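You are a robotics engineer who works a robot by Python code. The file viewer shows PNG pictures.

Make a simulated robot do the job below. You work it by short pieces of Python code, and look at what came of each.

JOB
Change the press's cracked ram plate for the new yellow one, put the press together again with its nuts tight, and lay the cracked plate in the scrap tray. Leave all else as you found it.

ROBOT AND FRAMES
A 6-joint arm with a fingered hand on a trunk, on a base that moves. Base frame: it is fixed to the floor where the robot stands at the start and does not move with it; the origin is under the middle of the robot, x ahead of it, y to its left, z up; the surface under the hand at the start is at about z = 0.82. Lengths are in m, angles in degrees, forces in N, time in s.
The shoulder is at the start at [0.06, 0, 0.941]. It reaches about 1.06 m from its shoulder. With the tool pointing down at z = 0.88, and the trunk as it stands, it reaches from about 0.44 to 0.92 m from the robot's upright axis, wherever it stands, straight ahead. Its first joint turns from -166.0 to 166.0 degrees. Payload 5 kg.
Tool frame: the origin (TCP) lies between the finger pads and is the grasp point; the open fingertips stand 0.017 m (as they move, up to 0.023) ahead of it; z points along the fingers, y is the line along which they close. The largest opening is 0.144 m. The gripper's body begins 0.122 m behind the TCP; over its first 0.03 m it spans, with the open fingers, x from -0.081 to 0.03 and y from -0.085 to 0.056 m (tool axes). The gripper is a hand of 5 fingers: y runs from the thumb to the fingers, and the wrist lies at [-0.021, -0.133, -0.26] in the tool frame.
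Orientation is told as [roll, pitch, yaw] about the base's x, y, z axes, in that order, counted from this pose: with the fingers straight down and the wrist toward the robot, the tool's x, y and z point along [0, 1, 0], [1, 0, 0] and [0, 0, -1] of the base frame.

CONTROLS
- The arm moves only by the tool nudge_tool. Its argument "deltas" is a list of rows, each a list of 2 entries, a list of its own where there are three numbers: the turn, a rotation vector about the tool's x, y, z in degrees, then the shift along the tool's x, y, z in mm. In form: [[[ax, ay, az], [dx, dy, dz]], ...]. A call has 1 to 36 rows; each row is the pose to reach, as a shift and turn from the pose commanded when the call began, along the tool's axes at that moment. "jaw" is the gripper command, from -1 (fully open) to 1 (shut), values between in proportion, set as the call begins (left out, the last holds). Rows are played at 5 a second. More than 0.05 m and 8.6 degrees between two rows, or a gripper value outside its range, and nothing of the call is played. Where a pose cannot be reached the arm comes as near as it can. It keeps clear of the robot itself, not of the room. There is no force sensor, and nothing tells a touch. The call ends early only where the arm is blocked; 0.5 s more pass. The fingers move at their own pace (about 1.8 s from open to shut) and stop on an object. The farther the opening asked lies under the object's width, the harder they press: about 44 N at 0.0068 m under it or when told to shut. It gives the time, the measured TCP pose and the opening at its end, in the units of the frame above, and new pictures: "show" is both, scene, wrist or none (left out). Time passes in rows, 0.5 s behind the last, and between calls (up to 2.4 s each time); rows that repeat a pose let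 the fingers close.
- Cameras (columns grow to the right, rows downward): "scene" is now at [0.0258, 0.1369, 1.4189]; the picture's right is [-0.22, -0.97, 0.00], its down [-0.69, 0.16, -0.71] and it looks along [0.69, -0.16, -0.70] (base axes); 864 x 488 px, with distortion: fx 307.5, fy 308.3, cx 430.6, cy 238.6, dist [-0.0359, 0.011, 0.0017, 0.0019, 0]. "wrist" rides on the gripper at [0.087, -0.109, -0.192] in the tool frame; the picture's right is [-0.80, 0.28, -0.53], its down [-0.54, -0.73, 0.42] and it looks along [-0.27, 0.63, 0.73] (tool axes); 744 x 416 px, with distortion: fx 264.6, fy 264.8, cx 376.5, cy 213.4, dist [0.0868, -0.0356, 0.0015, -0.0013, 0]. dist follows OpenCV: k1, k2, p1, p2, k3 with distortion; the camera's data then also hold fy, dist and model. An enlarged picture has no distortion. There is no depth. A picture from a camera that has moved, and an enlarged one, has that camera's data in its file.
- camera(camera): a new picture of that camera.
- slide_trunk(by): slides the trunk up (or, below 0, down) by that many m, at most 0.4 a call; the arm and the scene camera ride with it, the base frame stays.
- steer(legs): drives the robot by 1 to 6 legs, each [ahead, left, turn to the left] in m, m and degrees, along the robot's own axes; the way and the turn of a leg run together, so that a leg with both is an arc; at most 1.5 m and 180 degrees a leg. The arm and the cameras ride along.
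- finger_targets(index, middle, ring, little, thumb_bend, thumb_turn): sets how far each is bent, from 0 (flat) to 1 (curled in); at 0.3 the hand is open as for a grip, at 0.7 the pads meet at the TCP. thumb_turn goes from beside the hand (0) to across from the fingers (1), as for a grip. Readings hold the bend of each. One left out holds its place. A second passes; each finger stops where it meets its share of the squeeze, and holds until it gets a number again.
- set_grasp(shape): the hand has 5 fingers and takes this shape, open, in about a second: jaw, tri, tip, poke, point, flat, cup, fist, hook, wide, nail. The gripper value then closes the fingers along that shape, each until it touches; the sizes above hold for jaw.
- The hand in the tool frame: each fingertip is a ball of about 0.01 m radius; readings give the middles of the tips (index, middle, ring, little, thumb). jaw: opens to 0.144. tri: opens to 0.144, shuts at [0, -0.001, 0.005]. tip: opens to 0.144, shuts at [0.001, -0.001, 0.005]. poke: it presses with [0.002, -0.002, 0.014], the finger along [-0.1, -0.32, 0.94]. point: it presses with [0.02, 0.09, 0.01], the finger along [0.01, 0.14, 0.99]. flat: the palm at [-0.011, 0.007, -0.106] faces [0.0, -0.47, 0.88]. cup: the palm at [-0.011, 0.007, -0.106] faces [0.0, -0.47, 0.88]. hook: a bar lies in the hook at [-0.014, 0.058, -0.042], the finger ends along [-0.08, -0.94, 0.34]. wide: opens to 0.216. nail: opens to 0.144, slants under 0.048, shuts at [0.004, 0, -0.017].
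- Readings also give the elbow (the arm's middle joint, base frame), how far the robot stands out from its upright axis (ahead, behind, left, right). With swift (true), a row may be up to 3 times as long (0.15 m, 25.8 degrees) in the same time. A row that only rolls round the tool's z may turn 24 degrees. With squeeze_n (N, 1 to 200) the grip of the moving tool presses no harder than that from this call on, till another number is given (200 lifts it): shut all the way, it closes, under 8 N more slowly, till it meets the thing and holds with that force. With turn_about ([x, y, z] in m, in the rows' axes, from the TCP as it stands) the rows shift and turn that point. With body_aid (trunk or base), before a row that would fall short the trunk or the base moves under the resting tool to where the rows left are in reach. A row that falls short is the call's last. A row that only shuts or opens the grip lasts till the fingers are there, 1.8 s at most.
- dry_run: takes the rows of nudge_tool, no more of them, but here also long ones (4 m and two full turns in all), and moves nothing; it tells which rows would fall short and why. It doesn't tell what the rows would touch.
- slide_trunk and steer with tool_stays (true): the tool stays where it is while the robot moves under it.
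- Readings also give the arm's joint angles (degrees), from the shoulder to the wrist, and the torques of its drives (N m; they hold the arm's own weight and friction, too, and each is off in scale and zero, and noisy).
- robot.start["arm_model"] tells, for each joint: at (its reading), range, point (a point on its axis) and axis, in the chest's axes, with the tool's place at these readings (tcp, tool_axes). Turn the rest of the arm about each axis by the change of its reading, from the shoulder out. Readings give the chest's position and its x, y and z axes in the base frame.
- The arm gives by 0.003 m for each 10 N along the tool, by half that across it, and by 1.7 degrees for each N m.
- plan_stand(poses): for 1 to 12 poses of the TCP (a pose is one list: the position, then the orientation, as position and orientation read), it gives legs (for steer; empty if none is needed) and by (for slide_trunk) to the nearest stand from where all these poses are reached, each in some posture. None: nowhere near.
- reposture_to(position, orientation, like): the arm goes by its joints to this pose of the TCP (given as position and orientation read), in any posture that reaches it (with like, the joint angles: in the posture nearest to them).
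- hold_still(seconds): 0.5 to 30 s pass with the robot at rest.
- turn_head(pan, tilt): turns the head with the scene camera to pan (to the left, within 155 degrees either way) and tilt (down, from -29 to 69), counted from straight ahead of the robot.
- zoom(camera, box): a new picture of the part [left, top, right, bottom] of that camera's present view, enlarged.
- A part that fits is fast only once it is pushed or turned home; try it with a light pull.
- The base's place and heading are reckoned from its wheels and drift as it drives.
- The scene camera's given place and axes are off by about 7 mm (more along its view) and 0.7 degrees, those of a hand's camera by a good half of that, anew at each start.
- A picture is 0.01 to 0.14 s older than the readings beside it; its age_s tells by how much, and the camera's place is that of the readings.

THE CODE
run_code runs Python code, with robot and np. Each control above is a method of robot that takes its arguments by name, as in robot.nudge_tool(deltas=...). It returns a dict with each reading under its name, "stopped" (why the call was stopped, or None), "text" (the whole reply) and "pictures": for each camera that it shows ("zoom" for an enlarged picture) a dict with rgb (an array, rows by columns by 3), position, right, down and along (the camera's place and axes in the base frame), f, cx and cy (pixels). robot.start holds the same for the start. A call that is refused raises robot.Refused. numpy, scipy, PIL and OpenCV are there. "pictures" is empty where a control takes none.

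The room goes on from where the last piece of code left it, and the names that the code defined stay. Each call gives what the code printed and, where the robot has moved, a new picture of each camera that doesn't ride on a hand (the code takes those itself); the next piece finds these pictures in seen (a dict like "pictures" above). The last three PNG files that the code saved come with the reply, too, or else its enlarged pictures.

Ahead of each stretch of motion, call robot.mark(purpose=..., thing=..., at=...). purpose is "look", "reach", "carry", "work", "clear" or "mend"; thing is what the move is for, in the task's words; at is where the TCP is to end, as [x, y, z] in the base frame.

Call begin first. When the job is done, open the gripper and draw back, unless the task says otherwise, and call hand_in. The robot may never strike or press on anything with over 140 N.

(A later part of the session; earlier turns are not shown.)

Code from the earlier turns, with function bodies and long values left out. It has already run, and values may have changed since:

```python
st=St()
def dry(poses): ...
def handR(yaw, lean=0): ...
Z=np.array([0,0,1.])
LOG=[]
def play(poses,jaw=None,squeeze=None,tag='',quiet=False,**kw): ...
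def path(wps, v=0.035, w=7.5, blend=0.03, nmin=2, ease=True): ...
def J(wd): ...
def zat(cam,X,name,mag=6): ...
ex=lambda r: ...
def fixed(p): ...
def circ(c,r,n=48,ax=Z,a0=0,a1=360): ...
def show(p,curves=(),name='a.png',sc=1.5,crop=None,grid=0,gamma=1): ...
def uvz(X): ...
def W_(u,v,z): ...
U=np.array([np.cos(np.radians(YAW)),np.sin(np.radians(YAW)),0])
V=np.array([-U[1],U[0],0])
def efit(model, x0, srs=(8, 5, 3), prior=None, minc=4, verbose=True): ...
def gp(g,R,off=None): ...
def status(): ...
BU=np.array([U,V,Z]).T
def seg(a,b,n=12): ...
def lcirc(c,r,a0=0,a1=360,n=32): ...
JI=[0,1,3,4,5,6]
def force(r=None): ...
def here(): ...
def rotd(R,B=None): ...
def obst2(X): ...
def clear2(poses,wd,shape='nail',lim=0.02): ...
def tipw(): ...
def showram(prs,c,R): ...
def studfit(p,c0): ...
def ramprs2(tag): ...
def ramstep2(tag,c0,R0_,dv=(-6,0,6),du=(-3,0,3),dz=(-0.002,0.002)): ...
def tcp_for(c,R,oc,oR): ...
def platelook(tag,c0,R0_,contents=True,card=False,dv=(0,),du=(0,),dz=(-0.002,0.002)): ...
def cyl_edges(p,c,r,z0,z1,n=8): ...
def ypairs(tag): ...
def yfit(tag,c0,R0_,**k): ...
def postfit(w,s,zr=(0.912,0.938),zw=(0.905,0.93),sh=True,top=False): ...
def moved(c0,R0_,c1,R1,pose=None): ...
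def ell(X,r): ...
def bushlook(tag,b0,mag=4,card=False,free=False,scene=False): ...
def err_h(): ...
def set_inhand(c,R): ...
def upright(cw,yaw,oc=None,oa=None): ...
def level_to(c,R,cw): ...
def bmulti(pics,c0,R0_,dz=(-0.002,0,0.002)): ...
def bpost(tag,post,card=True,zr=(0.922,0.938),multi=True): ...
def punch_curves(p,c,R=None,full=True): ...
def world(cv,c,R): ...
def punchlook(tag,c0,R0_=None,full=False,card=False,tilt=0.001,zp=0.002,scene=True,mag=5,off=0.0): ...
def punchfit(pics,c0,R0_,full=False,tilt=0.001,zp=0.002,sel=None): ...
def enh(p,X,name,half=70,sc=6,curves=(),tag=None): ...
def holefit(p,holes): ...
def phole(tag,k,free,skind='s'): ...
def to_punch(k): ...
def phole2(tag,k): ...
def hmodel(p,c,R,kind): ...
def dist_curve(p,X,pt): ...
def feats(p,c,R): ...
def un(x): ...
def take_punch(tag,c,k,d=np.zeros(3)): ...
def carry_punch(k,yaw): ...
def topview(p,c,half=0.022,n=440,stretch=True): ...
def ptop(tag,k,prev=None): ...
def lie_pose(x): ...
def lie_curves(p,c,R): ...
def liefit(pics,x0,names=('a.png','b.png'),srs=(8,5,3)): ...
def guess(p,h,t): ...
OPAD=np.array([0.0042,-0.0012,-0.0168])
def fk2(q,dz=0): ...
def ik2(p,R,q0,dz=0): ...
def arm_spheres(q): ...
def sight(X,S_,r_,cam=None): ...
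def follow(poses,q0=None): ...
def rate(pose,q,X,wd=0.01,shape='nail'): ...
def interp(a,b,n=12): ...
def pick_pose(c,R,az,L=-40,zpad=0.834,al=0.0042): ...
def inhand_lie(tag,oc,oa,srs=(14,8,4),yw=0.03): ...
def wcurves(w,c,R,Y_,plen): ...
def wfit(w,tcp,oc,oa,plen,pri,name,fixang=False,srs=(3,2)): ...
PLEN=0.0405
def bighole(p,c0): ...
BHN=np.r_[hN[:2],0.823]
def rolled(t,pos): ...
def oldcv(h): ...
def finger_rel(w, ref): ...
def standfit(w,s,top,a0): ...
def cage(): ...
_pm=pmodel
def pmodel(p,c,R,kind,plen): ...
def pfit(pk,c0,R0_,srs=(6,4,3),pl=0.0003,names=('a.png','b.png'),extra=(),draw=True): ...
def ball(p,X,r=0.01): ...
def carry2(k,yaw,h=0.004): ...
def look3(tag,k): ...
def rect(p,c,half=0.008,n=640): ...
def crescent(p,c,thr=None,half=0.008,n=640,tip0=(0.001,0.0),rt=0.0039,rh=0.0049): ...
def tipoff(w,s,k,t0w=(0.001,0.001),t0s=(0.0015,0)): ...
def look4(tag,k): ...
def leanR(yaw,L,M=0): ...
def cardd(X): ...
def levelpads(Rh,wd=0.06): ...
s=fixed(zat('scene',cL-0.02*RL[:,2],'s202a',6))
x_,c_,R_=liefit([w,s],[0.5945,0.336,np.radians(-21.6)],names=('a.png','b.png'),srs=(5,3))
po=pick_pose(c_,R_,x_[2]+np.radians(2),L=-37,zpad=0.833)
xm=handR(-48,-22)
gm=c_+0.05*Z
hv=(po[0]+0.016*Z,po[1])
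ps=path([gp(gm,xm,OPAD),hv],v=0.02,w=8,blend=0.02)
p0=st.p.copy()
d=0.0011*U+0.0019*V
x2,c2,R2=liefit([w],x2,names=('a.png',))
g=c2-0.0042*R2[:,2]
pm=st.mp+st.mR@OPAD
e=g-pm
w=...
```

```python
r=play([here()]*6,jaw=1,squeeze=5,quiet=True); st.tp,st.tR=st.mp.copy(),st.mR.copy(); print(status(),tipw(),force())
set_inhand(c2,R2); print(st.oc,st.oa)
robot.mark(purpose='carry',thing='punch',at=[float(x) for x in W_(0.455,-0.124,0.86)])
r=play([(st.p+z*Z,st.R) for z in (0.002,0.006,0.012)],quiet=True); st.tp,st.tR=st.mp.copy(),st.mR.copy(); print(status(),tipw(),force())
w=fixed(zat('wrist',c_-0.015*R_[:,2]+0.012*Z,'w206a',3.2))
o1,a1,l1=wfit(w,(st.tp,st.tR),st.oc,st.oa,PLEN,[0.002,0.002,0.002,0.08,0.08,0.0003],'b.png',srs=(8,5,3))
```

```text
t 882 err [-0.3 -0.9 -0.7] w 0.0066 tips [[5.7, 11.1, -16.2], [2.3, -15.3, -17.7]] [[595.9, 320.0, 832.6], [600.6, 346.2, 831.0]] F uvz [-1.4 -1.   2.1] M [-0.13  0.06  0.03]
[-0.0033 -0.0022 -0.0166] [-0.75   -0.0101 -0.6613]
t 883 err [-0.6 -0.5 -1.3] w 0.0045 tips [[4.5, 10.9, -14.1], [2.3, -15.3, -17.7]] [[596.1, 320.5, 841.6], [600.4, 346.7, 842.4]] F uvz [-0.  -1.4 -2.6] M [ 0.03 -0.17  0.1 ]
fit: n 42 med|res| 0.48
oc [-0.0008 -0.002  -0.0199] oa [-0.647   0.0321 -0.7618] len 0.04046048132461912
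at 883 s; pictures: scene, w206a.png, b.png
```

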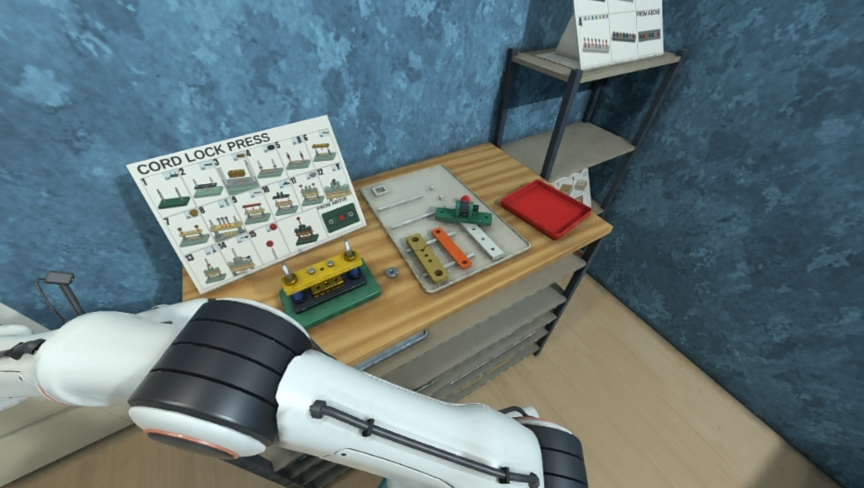

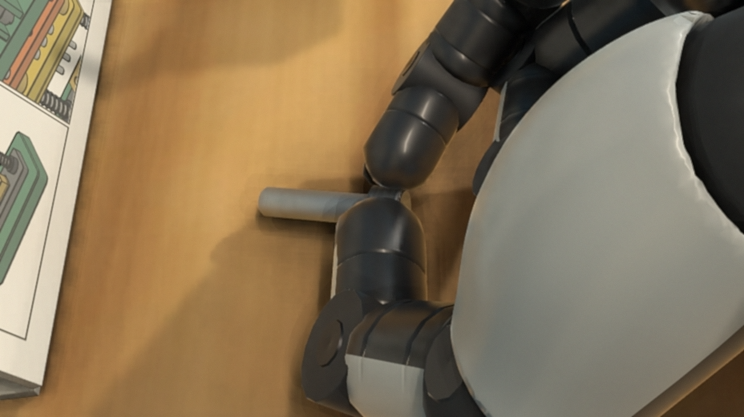

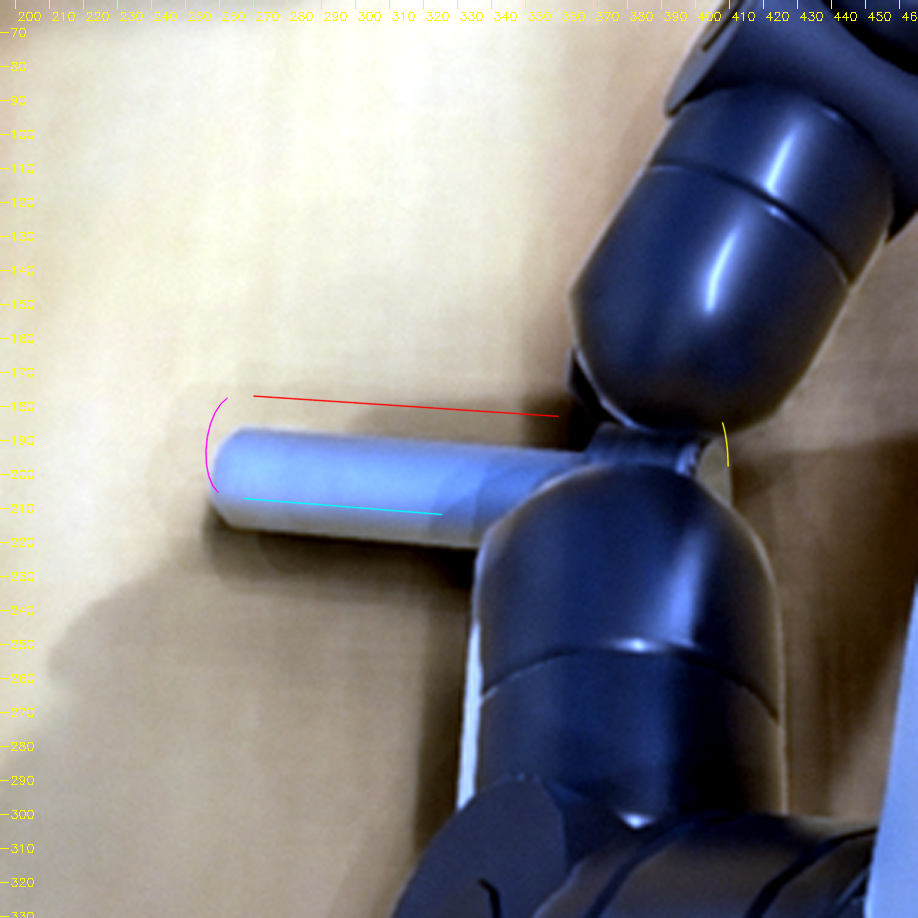

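```python
for L_ in LOG[-60:]:
    r_=L_['r']
    if r_.get('shape')=='nail' and r_['width']<0.015: print(r_['clock'],r_['width'],(np.array(r_['fingertips'])[[0,4]]*1000).round(1).tolist())
w=fixed(zat('wrist',c_-0.015*R_[:,2]+0.006*Z,'w206b',4.5))
x3,c3,R3=liefit([w],x2,names=('a.png',),srs=(12,8,5,3))
o1,a1,l1=wfit(w,(st.tp,st.tR),st.oc+np.array([-0.002,0,0.002]),st.oa,PLEN,[0.004,0.004,0.004,0.1,0.1,0.0003],'b.png',srs=(12,8,5,3))
print(uvz(st.tp+st.tR@o1),uvz(st.tp+st.tR@(o1-PLEN*a1)))
```

```text
762.7 0.0084 [[5.4, 13.5, -15.2], [3.9, -17.9, -17.0]]
764.6 0.0082 [[5.2, 13.1, -16.1], [3.3, -16.4, -17.7]]
767.8 0.0082 [[5.2, 13.1, -16.1], [5.3, -17.3, -18.5]]
769.5 0.0082 [[5.2, 13.1, -16.1], [5.3, -17.3, -18.5]]
771.0 0.0082 [[5.2, 13.1, -16.1], [2.3, -16.9, -18.2]]
779.3 0.0074 [[5.3, 12.9, -14.5], [3.3, -17.0, -17.6]]
781.3 0.0073 [[4.7, 12.7, -15.7], [3.3, -17.0, -17.6]]
785.1 0.0073 [[4.7, 12.7, -15.7], [3.3, -17.0, -17.6]]
785.7 0.0073 [[4.7, 12.7, -15.7], [3.3, -17.0, -17.6]]
787.4 0.0028 [[5.4, 9.4, -15.8], [2.6, -13.7, -18.8]]
789.0 0.0 [[5.0, 6.3, -16.9], [2.8, -9.6, -19.0]]
796.1 0.0081 [[4.7, 13.5, -16.4], [3.2, -17.0, -18.3]]
797.9 0.007 [[4.6, 12.3, -15.4], [3.3, -16.5, -17.2]]
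801.5 0.0068 [[5.3, 12.0, -14.8], [3.3, -16.5, -17.2]]
802.1 0.0068 [[5.3, 12.0, -14.8], [3.3, -16.5, -17.2]]
802.8 0.0068 [[5.3, 12.0, -14.8], [3.3, -16.5, -17.2]]
803.4 0.0068 [[5.3, 12.0, -14.8], [3.3, -16.5, -17.2]]
804.5 0.0 [[5.2, 7.7, -15.5], [2.8, -10.6, -18.2]]
812.7 0.0099 [[5.1, 14.5, -15.3], [2.9, -17.1, -17.9]]
814.3 0.0064 [[5.1, 11.8, -15.4], [3.0, -14.6, -17.9]]
818.7 0.004 [[5.0, 11.6, -14.9], [3.0, -14.6, -17.9]]
820.0 0.004 [[5.0, 11.6, -14.9], [3.0, -14.6, -17.9]]
820.6 0.004 [[5.0, 11.6, -14.9], [3.0, -14.6, -17.9]]
821.9 0.004 [[5.0, 11.6, -14.9], [3.0, -14.6, -17.9]]
881.6 0.0066 [[5.7, 11.1, -16.2], [2.3, -15.3, -17.7]]
882.6 0.0045 [[4.5, 10.9, -14.1], [2.3, -15.3, -17.7]]
fit: n 57 med|res| 0.85
 lying: top [593.8 332.2 827.1] az -17.9 tip [632.3 319.8 824. ]
fit: n 51 med|res| 0.23
oc [-0.0039 -0.0017 -0.0155] oa [-0.6279  0.0143 -0.7782] len 0.041534722999518735
[0.5927 0.3347 0.8373] [0.6302 0.3229 0.8274]
at 883 s; pictures: w206b.png, a.png, b.png
```

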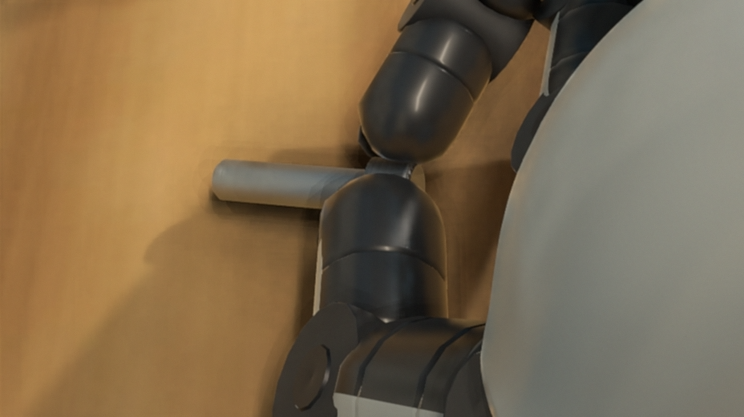

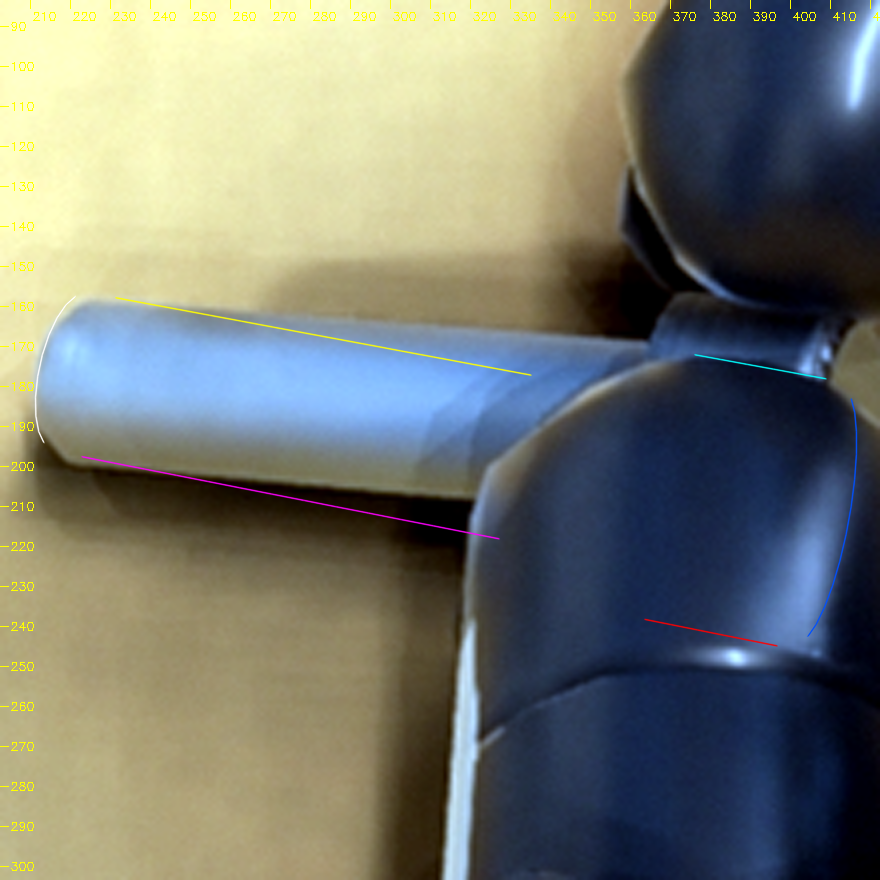

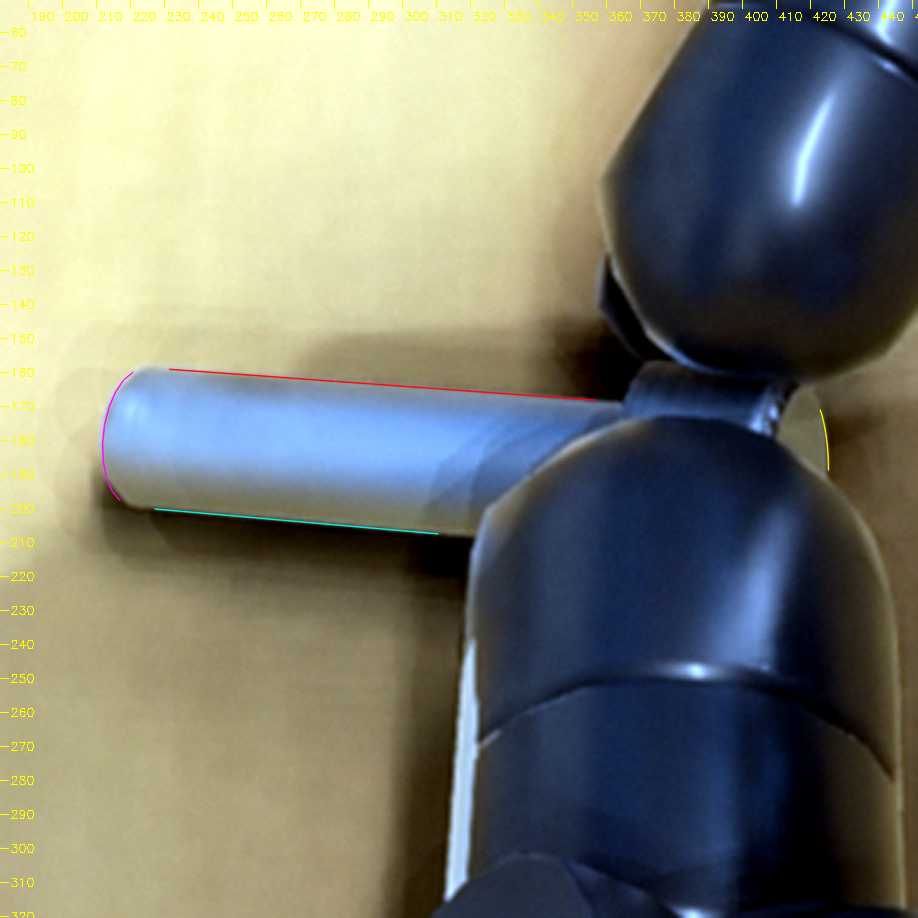

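```python
st.oc,st.oa=o1,a1
r=play([(st.p+z*Z,st.R) for z in (0.002,0.006,0.012,0.018)],quiet=True); st.tp,st.tR=st.mp.copy(),st.mR.copy(); print(status(),tipw(),force())
w=fixed(zat('wrist',st.tp+st.tR@(o1-0.017*a1),'w207a',4.5))
o1,a1,l1=wfit(w,(st.tp,st.tR),st.oc,st.oa,PLEN,[0.002,0.002,0.002,0.15,0.1,0.0003],'b.png',srs=(12,8,5,3))
print(uvz(st.tp+st.tR@o1),uvz(st.tp+st.tR@(o1-PLEN*a1)))
```

```text
t 884 err [-0.4  0.1 -1.2] w 0.0051 tips [[4.6, 11.8, -14.8], [2.3, -15.3, -17.7]] [[595.9, 320.3, 860.3], [600.8, 347.2, 860.5]] F uvz [-0.3 -0.7 -2.4] M [-0.03 -0.11  0.13]
fit: n 52 med|res| 0.15
oc [-0.003  -0.0019 -0.0145] oa [-0.6242 -0.0088 -0.7812] len 0.04191151302749053
[0.5944 0.3349 0.8551] [0.6316 0.3223 0.8451]
at 884 s; pictures: scene, w207a.png, b.png
```

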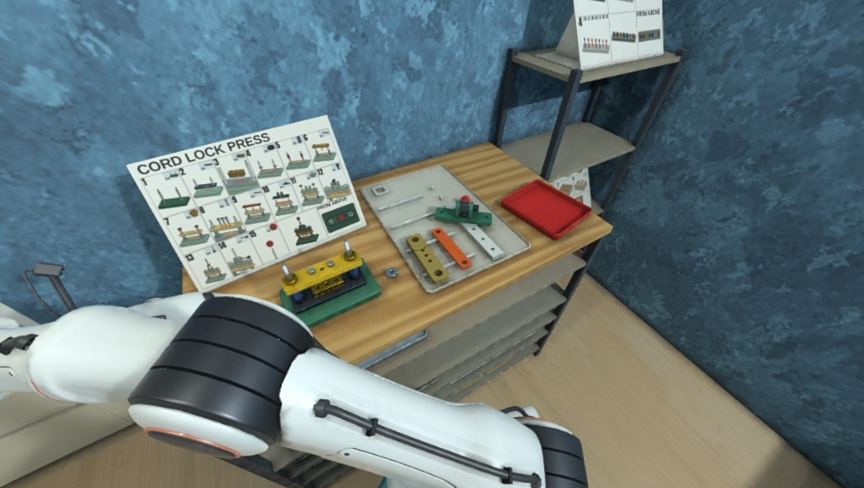

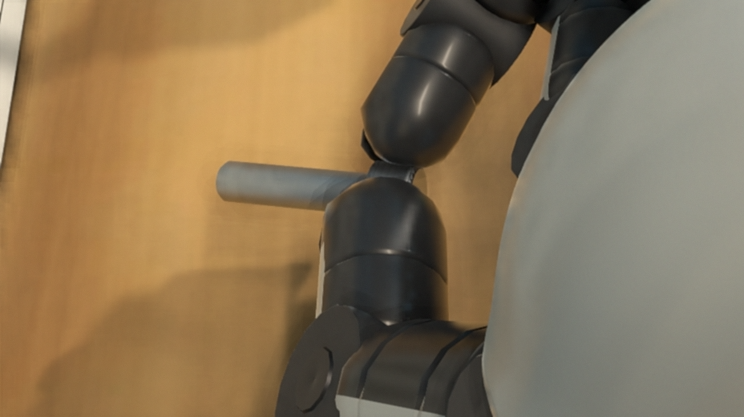

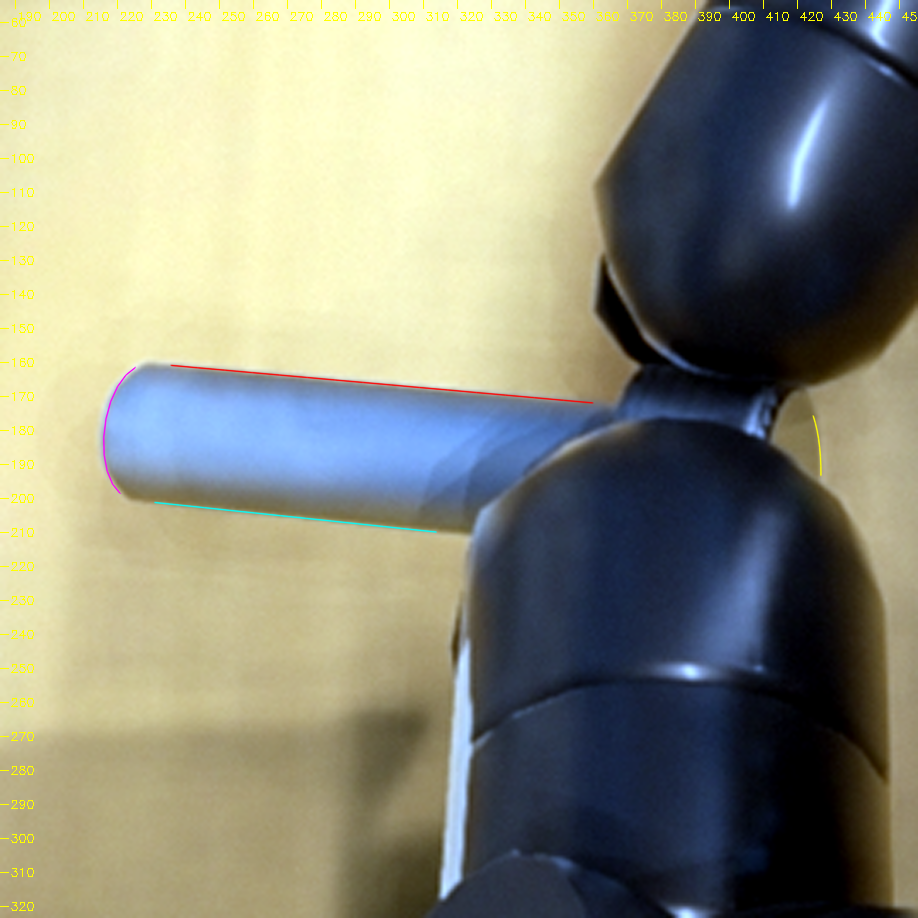

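```python
st.oc=np.array([-0.003,-0.0017,-0.0148]); a_=np.array([-0.68,0.01,-0.73]); st.oa=a_/np.linalg.norm(a_)
print(uvz(BHN))
qn=np.array(st.r['joint angles'],float)
for yw in (-76,0,10,20,35,50,60,70,85):
    top=BHN.copy(); top[2]=0.8635; tg=upright(top,yw)
    m1=upright(W_(0.46,0.22,0.97),-70); m2=upright(W_(0.44,0.0,0.97),(yw-70)/2)
    seq=interp(here(),m1,8)+interp(m1,m2,10)+interp(m2,(tg[0]+0.03*Z,tg[1]),10)+[tg]
    out=follow(seq,qn); q,e=out[-1]; qq=np.array([o[0] for o in out])
    print(yw,round(e,4),rate(tg,q,top-0.01*Z,0.006),'max',qq.max(0)[JI].round(0),'min',qq.min(0)[JI].round(0))
```

```text
[ 0.4546 -0.1238  0.823 ]
-76 0.0 ('q', [-19.0, 26.0, 96.0, -170.0, 234.0, -48.0], 'arm', {}, 'sight arm -34 hand 14', {}) max [-19.  47.  96. -80. 234. 135.] min [ -68.   20.   62. -170.  122.  -48.]
0 0.0 ('q', [-31.0, -8.0, 139.0, -233.0, 295.0, -99.0], 'arm', {}, 'sight arm -46 hand 0', {}) max [-31.  47. 139. -80. 295. 135.] min [ -68.  -11.   62. -233.  122. -104.]
10 0.0 ('q', [-29.0, -14.0, 145.0, -91.0, 55.0, 45.0], 'arm', {}, 'sight arm -31 hand 0', {}) max [-29.  47. 145. -80. 180. 135.] min [ -68.  -17.   62. -119.   55.   -2.]
20 0.0 ('q', [-26.0, -20.0, 149.0, -93.0, 44.0, 43.0], 'arm', {}, 'sight arm -19 hand -11', {}) max [-26.  47. 149. -80. 180. 135.] min [ -68.  -23.   62. -120.   44.   -3.]
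35 0.0 ('q', [-17.0, -27.0, 155.0, -95.0, 22.0, 41.0], 'arm', {}, 'sight arm -32 hand -41', {}) max [-17.  47. 155. -78. 180. 135.] min [ -68.  -31.   62. -117.   22.    1.]
50 0.0 ('q', [-3.0, -31.0, 157.0, 97.0, 5.0, -159.0], 'arm', {}, 'sight arm -9 hand -23', {}) max [ -3.  47. 157.  97. 180. 135.] min [ -68.  -35.   62. -118.    5. -159.]
60 0.0 ('q', [7.0, -29.0, 156.0, -88.0, 337.0, -332.0], 'arm', {}, 'sight arm 14 hand -11', {}) max [  7.  47. 156. -80. 348. 135.] min [ -68.  -37.   62. -233.  122. -332.]
70 0.0 ('q', [15.0, -26.0, 154.0, 70.0, 40.0, -174.0], 'arm', {}, 'sight arm 37 hand -8', {}) max [ 15.  47. 154.  70. 180. 135.] min [ -68.  -39.   62. -119.   13. -174.]
85 0.0 ('q', [23.0, -18.0, 148.0, 57.0, 60.0, -189.0], 'arm', {}, 'sight arm 69 hand -8', {}) max [ 23.  47. 154.  57. 180. 135.] min [ -68.  -41.   62. -120.   18. -189.]
at 884 s; pictures: none, as the robot has not moved
```

```python
for L_ in LOG[-70:]:
    r_=L_['r']
    if 810<r_['clock']<838: print(r_['clock'],(uvz(L_['cp'])*1000).round(1),r_['orientation'],r_['joint angles'],r_['width'])
```

```text
810.4 [419.5 120.2 834.1] [36.8, -1.5, -90.5] [-70.4, 6.8, 0.0, 128.1, -71.5, 98.7, 163.1] 0.025
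811.8 [418.9 120.4 817.4] [36.9, -1.6, -90.6] [-70.7, 8.7, 0.0, 128.6, -70.8, 96.5, 165.9] 0.025
812.7 [420.  120.  816.8] [36.9, -1.6, -90.6] [-70.6, 8.9, 0.0, 128.5, -70.8, 96.4, 165.9] 0.0099
814.3 [420.  120.  846.8] [36.9, -1.4, -90.7] [-70.4, 5.4, 0.0, 127.6, -72.2, 100.6, 161.0] 0.0064
818.7 [ 446.1 -125.1  880.3] [-47.8, -3.2, -75.0] [-19.9, 27.2, 0.0, 93.3, -89.1, 136.9, 32.4] 0.004
820.0 [ 445.7 -126.3  864.5] [-48.2, -1.8, -74.8] [-19.5, 28.2, 0.0, 93.8, -86.2, 134.1, 34.2] 0.004
820.6 [ 445.7 -126.3  861.7] [-48.1, -1.8, -74.8] [-19.5, 28.3, 0.0, 94.0, -85.8, 133.6, 34.7] 0.004
821.9 [ 445.7 -126.3  852.9] [-48.1, -1.8, -74.8] [-19.5, 28.9, 0.0, 94.4, -84.7, 132.3, 36.3] 0.004
823.7 [ 445.7 -126.3  852.9] [-48.1, -1.8, -74.8] [-19.5, 28.9, 0.0, 94.4, -84.6, 132.1, 36.4] 0.0265
829.4 [ 453.3 -124.8  908.7] [-0.2, 0.3, 69.8] [17.3, -5.2, 0.0, 118.5, 15.9, 82.5, -126.0] 0.0264
830.3 [ 453.3 -124.8  908.7] [-0.2, 0.3, 69.8] [17.3, -5.2, 0.0, 118.5, 15.9, 82.5, -126.0] 0.1318
833.5 [ 452.9 -125.5  865.3] [0.3, -1.8, 69.6] [18.6, -2.0, 0.0, 122.6, 21.5, 77.6, -130.9] 0.0209
835.0 [ 452.9 -125.   866.1] [0.2, -1.8, 69.6] [18.5, -2.2, 0.0, 122.6, 21.5, 77.7, -130.8] 0.0043
837.0 [ 452.9 -125.   904.1] [0.2, -1.8, 69.6] [18.7, -4.8, 0.0, 119.3, 17.8, 83.2, -128.7] 0.0047
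at 884 s; pictures: none, as the robot has not moved
```

```python
top=BHN.copy(); top[2]=0.8635; tgS=upright(top+0.029*Z,-76)
def padpose(X,Rh): return (X-Rh@st.oc,Rh)
m0=padpose(W_(0.575,0.325,0.90),handR(-88,-30)); m1=padpose(W_(0.47,0.23,0.955),handR(-80,-5)); m2=padpose(W_(0.43,0.08,0.965),handR(-76,15)); m3=upright(W_(0.445,-0.085,0.95),-76)
ps=path([m0,m1,m2,m3,(tgS[0]+0.015*Z,tgS[1]),tgS],v=0.026,w=6,blend=0.025)
print(len(ps),clear2(ps,0.006,lim=0.04))
out=follow(ps); 
for p_,(q,e) in list(zip(ps,out))[::3]: 
    tip=p_[0]+p_[1]@(st.oc-PLEN*st.oa); print(round(e,4),rate(p_,q,top,0.006)[1:4],(uvz(tip)*1000).round(0),{n:round(float(d[0])*1000) for n,d in obst2(tip[None]).items() if d[0]<0.04})
print(dry(ps))
```

```text
25 {'stack': (35, 6), 'table': (40, 0), 'studL': (38, 6), 'studR': (39, 18), 'nutL': (35, 0)}
0.0 ([-68.0, 45.0, 66.0, -84.0, 122.0, 133.0], 'arm', {}) [629. 321. 857.] {'table': 37}
0.0 ([-67.0, 34.0, 74.0, -78.0, 122.0, 122.0], 'arm', {}) [591. 298. 896.] {}
0.0 ([-64.0, 23.0, 84.0, -73.0, 124.0, 108.0], 'arm', {}) [534. 253. 916.] {}
0.0 ([-58.0, 14.0, 91.0, -71.0, 128.0, 93.0], 'arm', {}) [490. 196. 928.] {'stack': 29, 'bushL': 38}
0.0 ([-50.0, 9.0, 98.0, -71.0, 130.0, 78.0], 'arm', {}) [464. 123. 929.] {}
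0.0 ([-40.0, 8.0, 100.0, -75.0, 134.0, 61.0], 'arm', {}) [449.  48. 925.] {}
0.0 ([-30.0, 14.0, 96.0, -83.0, 140.0, 41.0], 'arm', {}) [447. -29. 916.] {}
0.0 ([-22.0, 21.0, 93.0, -89.0, 140.0, 30.0], 'arm', {}) [449. -99. 894.] {}
0.0 ([-19.0, 24.0, 95.0, -83.0, 131.0, 38.0], 'arm', {}) [ 455. -124.  852.] {'table': 32}
every row is in reach
fingertips at the last pose, as now bent (base frame): [[0.478, 0.002, 0.888], [0.502, 0.027, 0.944], [0.492, 0.028, 0.967], [0.485, 0.028, 0.985], [0.472, 0.03, 0.891]]
at 884 s; pictures: scene
```

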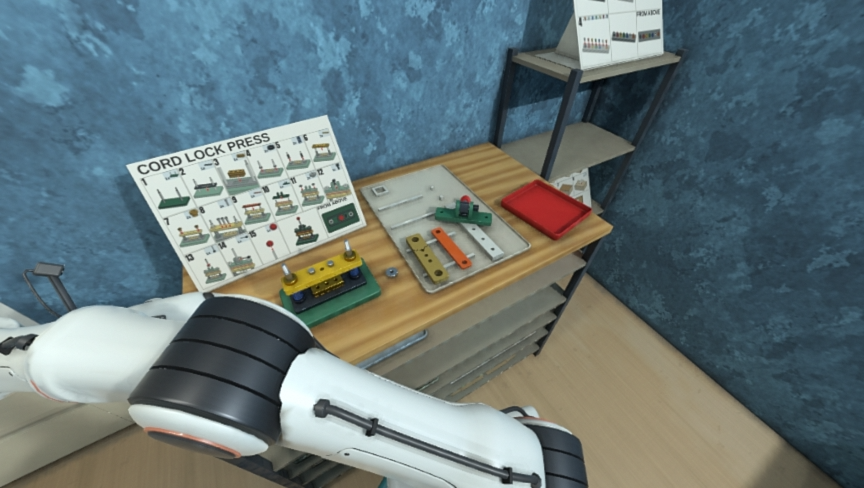

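```python
r=play(ps); st.tp,st.tR=st.mp.copy(),st.mR.copy(); print(status(),tipw(),force())
c0=st.tp+st.tR@st.oc; a=st.tR@st.oa
w=fixed(zat('wrist',c0-0.03*a,'w208a',4)); 
o1,a1,l1=wfit(w,(st.tp,st.tR),st.oc,st.oa,PLEN,[0.002,0.002,0.002,0.1,0.1,0.0001],'b.png',srs=(12,8,5,3))
print('top',uvz(st.tp+st.tR@o1),'tip',uvz(st.tp+st.tR@(o1-PLEN*a1)))
hb=BHN.copy(); hb[2]=0.845
show(w,[circ(hb,0.0095)],'a.png',sc=1.4)
s=fixed(zat('scene',c0-0.03*a,'s208a',6))
```

```text
t 889.3 pos [0.4628, 0.009, 0.8789] ori [-43.0, -0.8, -76.0] w 0.0036 | err mm [-1.  -1.8 -0.7] deg [-0.23 -0.03 -0.23] stopped: None
t 889 err [-1.  -1.8 -0.7] w 0.0036 tips [[4.9, 10.7, -15.2], [4.5, -16.4, -18.3]] [[458.6, -138.0, 886.8], [461.8, -111.0, 889.0]] F uvz [-1.6 -0.2 -1.9] M [-0.04  0.19 -0.14]
fit: n 51 med|res| 0.24
oc [-0.0043 -0.0038 -0.0143] oa [-0.6925 -0.0034 -0.7214] len 0.040517484669780016
top [ 0.4521 -0.1231  0.8922] tip [ 0.4526 -0.1238  0.8518]
at 889 s; pictures: scene, b.png, a.png, s208a.png
```

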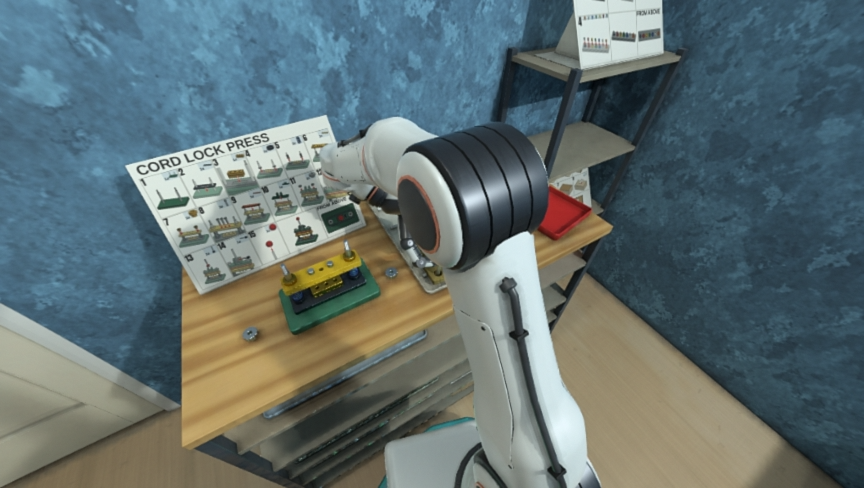

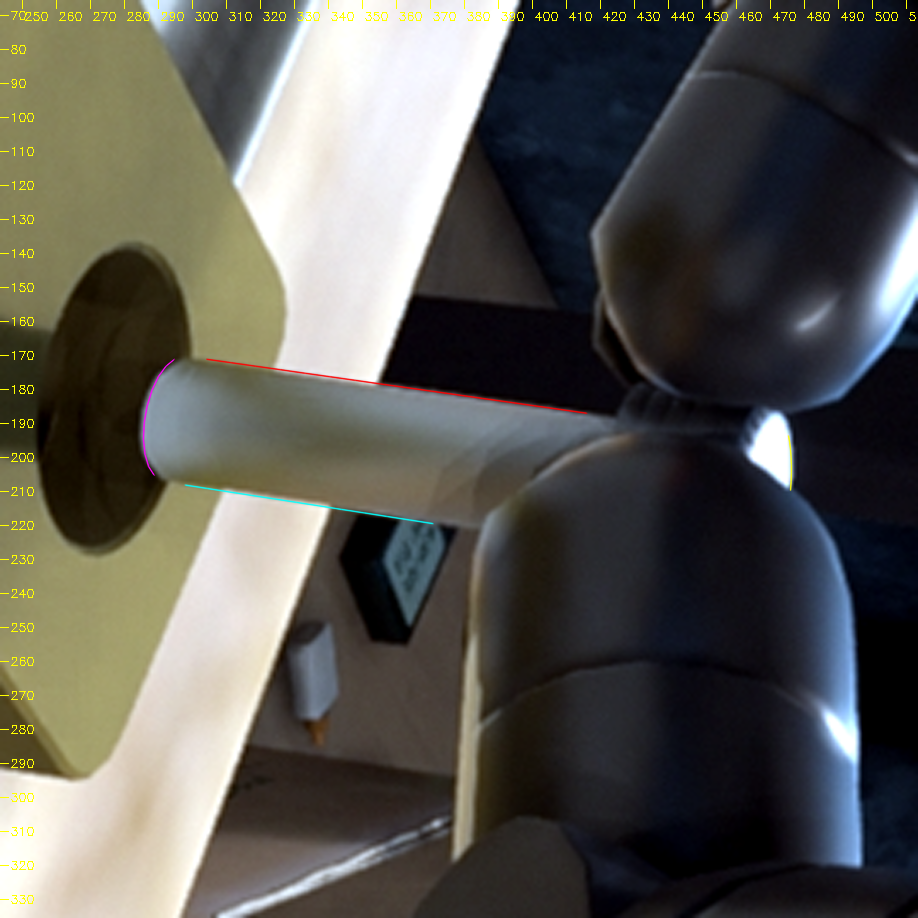

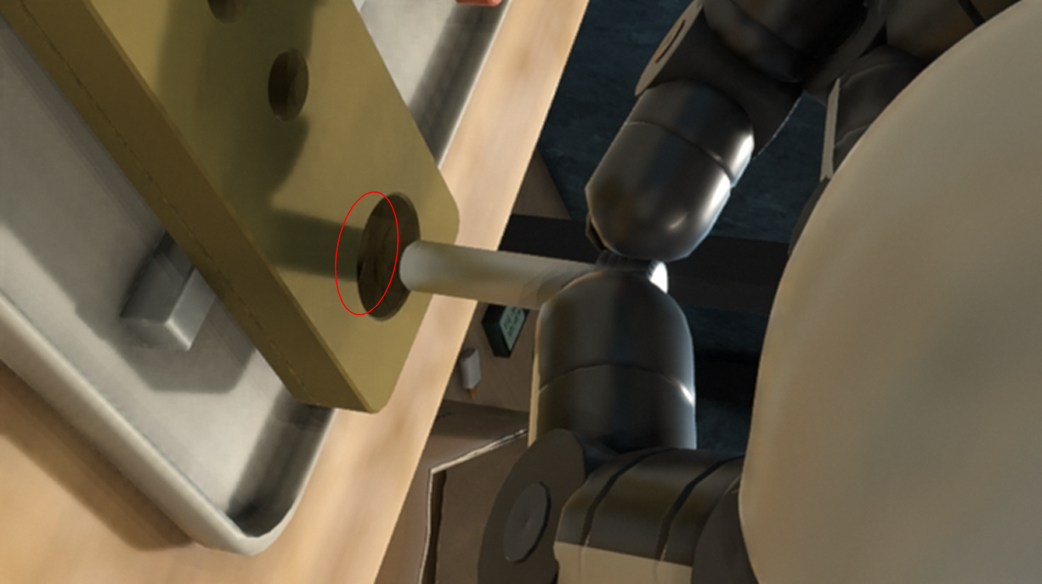

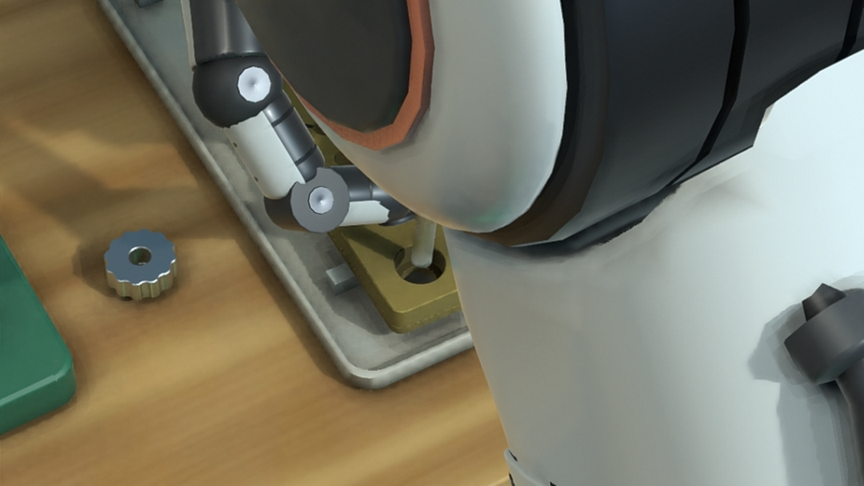

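```python
def holeoff(p,hb,r=0.0095,srs=(16,10,5,3)):
    d=hb-p['position']; d/=np.linalg.norm(d); e1=np.cross(d,Z); e1/=np.linalg.norm(e1); e2=np.cross(e1,d)
    x=efit(lambda x:[(p,circ(hb+x[0]*e1+x[1]*e2,r))],np.zeros(2),srs=srs,prior=np.array([0.005,0.005]),minc=3); return x[0]*e1+x[1]*e2
dw=holeoff(w,hb+0.003*Z)+0.003*Z; ds=holeoff(s,hb,srs=(8,5,3)); print(uvz(dw)*1000,uvz(ds)*1000)
w2=dict(w); w2['position']=w['position']-dw; s2=dict(s); s2['position']=s['position']-ds
c0=st.tp+st.tR@o1-dw; a=st.tR@o1*0+st.tR@a1; R0_=ex(np.cross(Z,a))@BU; Y_=st.tR[:,1]
def un(x): return c0+x[:3],ex(x[3]*U+x[4]*V)@R0_
def md(x):
    c,R=un(x); return [(w2,cv) for cv in wcurves(w2,c,R,Y_,PLEN)]+[(s2,cv) for cv in _pm(s2,c,R,'s2',PLEN)]
x=efit(md,np.zeros(5),srs=(8,5,3),prior=np.array([0.003]*3+[0.1]*2),minc=1.5); c,R=un(x)
print('top',(uvz(c-hb)*1000).round(1),'tip',(uvz(c-PLEN*R[:,2]-hb)*1000).round(1),rotd(R))
enh(w2,c-0.025*R[:,2],'a.png',half=135,sc=3.4,curves=list(wcurves(w2,c,R,Y_,PLEN))+[circ(hb,0.0095)])
enh(s2,c-0.035*R[:,2],'b.png',half=60,sc=7,curves=list(_pm(s2,c,R,'s2',PLEN))+[circ(hb,0.0095)])
```

```text
fit: n 49 med|res| 0.42
fit: n 46 med|res| 0.48
[-0.3457  0.0473  3.5161] [-0.0619  0.1043 -0.088 ]
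fit: n 81 med|res| 0.27
top [-2.6  0.6 43.8] tip [-1.4  0.   3.3] [-0.75 -1.76 -0.01]
at 889 s; pictures: a.png, b.png
```

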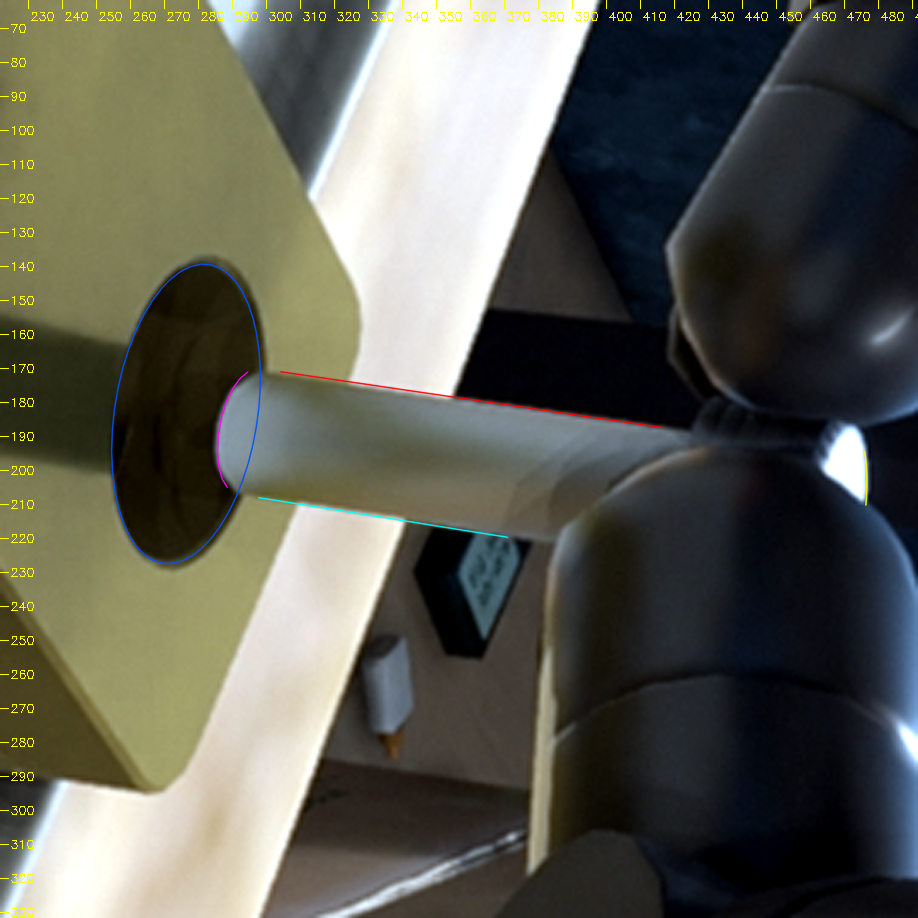

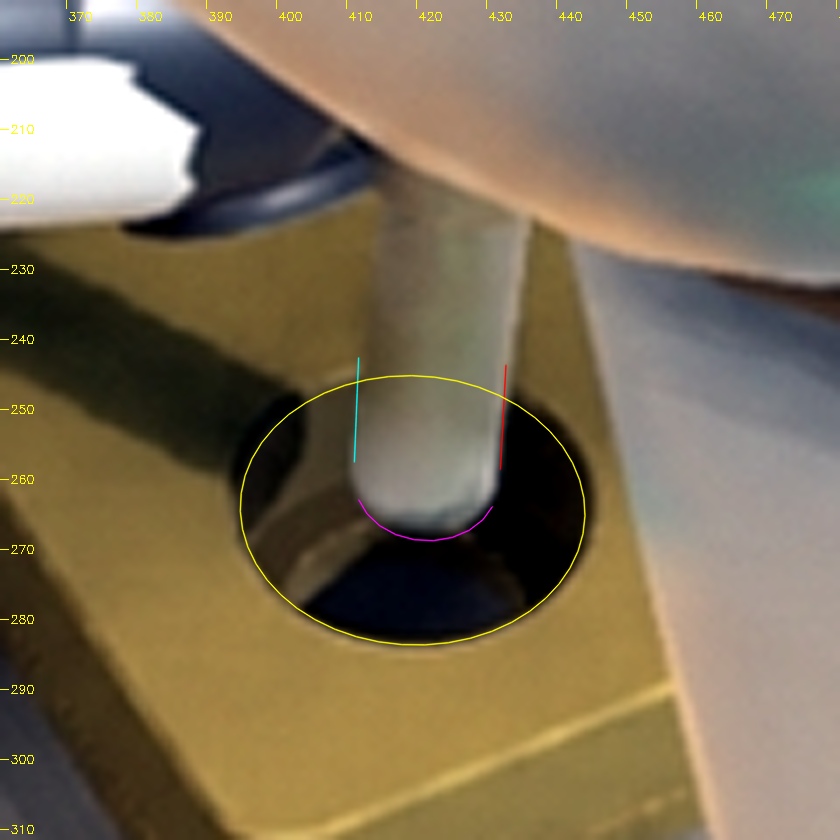

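```python
def scurves(p,c,R,hi=0.021):
    d=R.T@(p['position']-c); a=np.degrees(np.arctan2(d[1],d[0])); t=np.array([-np.sin(np.radians(a)),np.cos(np.radians(a)),0])
    return world([seg(sg*0.004*t+[0,0,-PLEN+hi],sg*0.004*t+[0,0,-PLEN+0.002],24) for sg in (1,-1)]+[lcirc([0,0,-PLEN+0.0004],0.0039,a-70,a+70,10)],c,R)
def md(x):
    c,R=un(x); return [(w2,cv) for cv in wcurves(w2,c,R,Y_,PLEN)]+[(s2,cv) for cv in scurves(s2,c,R)]
x=efit(md,x,srs=(4,3,2),prior=np.array([0.003]*3+[0.15]*2),minc=1.0); c,R=un(x)
print('top',(uvz(c-hb)*1000).round(1),'tip',(uvz(c-PLEN*R[:,2]-hb)*1000).round(1),rotd(R))
enh(w2,c-0.025*R[:,2],'a.png',half=135,sc=3.4,curves=list(wcurves(w2,c,R,Y_,PLEN))+[circ(hb,0.0095)])
enh(s2,c-0.035*R[:,2],'b.png',half=60,sc=7,curves=list(scurves(s2,c,R))+[circ(hb,0.0095)])
```

```text
fit: n 109 med|res| 0.26
top [-4.  -0.2 43.5] tip [-1.2  0.1  3.1] [ 0.51 -3.94 -0.04]
at 889 s; pictures: a.png, b.png
```

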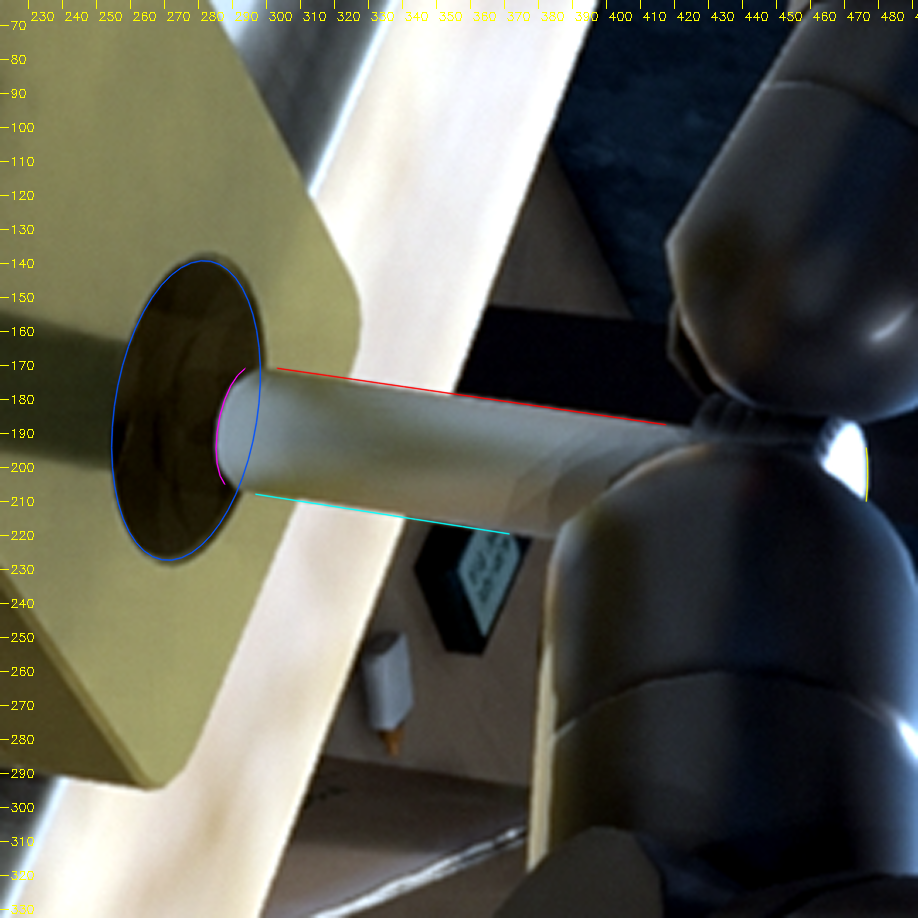

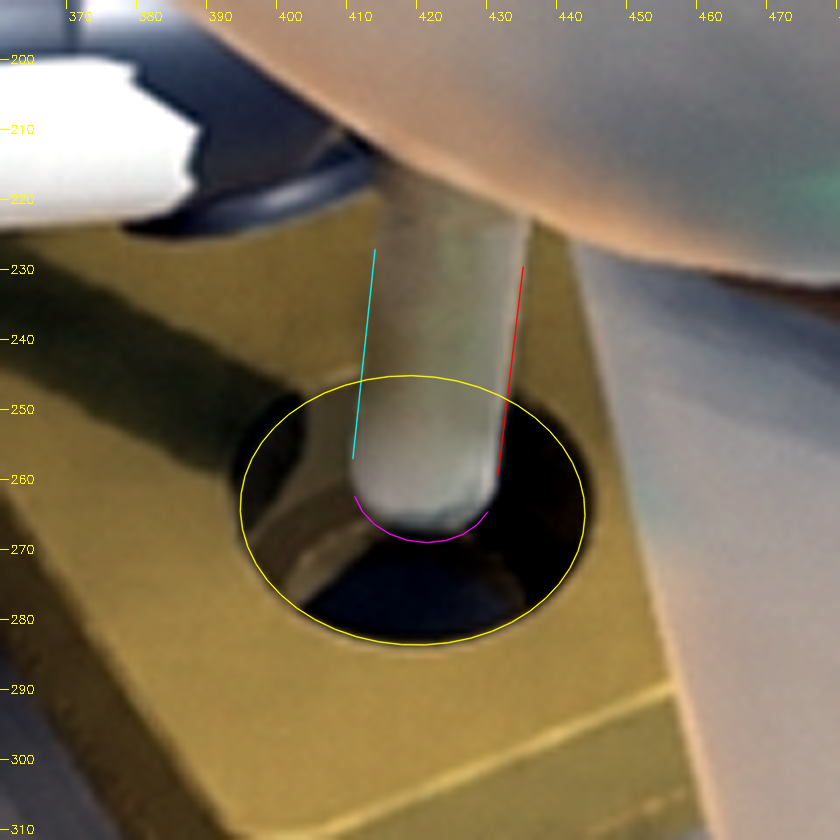

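```python
pn=level_to(c,R,hb+0.0192*Z); print(uvz(pn[0]),clear2([pn],0.026))
ps=path([(pn[0]+0.014*Z,pn[1]),(pn[0]+0.003*Z,pn[1]),pn],v=0.006,w=2.5,blend=0.003)
r=play(ps); st.tp,st.tR=st.mp.copy(),st.mR.copy(); print(status(),tipw(),force())
w=fixed(zat('wrist',hb+0.008*Z,'w209a',4)); dw=holeoff(w,hb+0.003*Z)+0.003*Z; w2=dict(w); w2['position']=w['position']-dw
ct=hb+0.0185*Z
enh(w2,hb+0.008*Z,'a.png',half=135,sc=3.4,curves=list(wcurves(w2,ct,BU,st.tR[:,1],PLEN))+[circ(hb,0.0095)]); print(uvz(dw))
```

```text
[ 0.45   -0.1251  0.8556] {}
t 891.0 pos [0.4625, 0.0111, 0.856] ori [-47.2, -1.5, -75.9] w 0.0038 | err mm [-4.5 -0.9  0.4] deg [-0.3   0.26 -0.2 ] stopped: None
t 891 err [-4.5 -0.9  0.4] w 0.0038 tips [[4.9, 10.7, -15.2], [4.5, -16.4, -18.3]] [[459.5, -135.8, 863.0], [462.8, -108.8, 864.7]] F uvz [-2.4  0.1 -3. ] M [-0.03  0.18 -0.1 ]
fit: n 47 med|res| 0.41
[-0.0001  0.0008  0.0022]
at 891 s; pictures: scene, w209a.png, a.png
```

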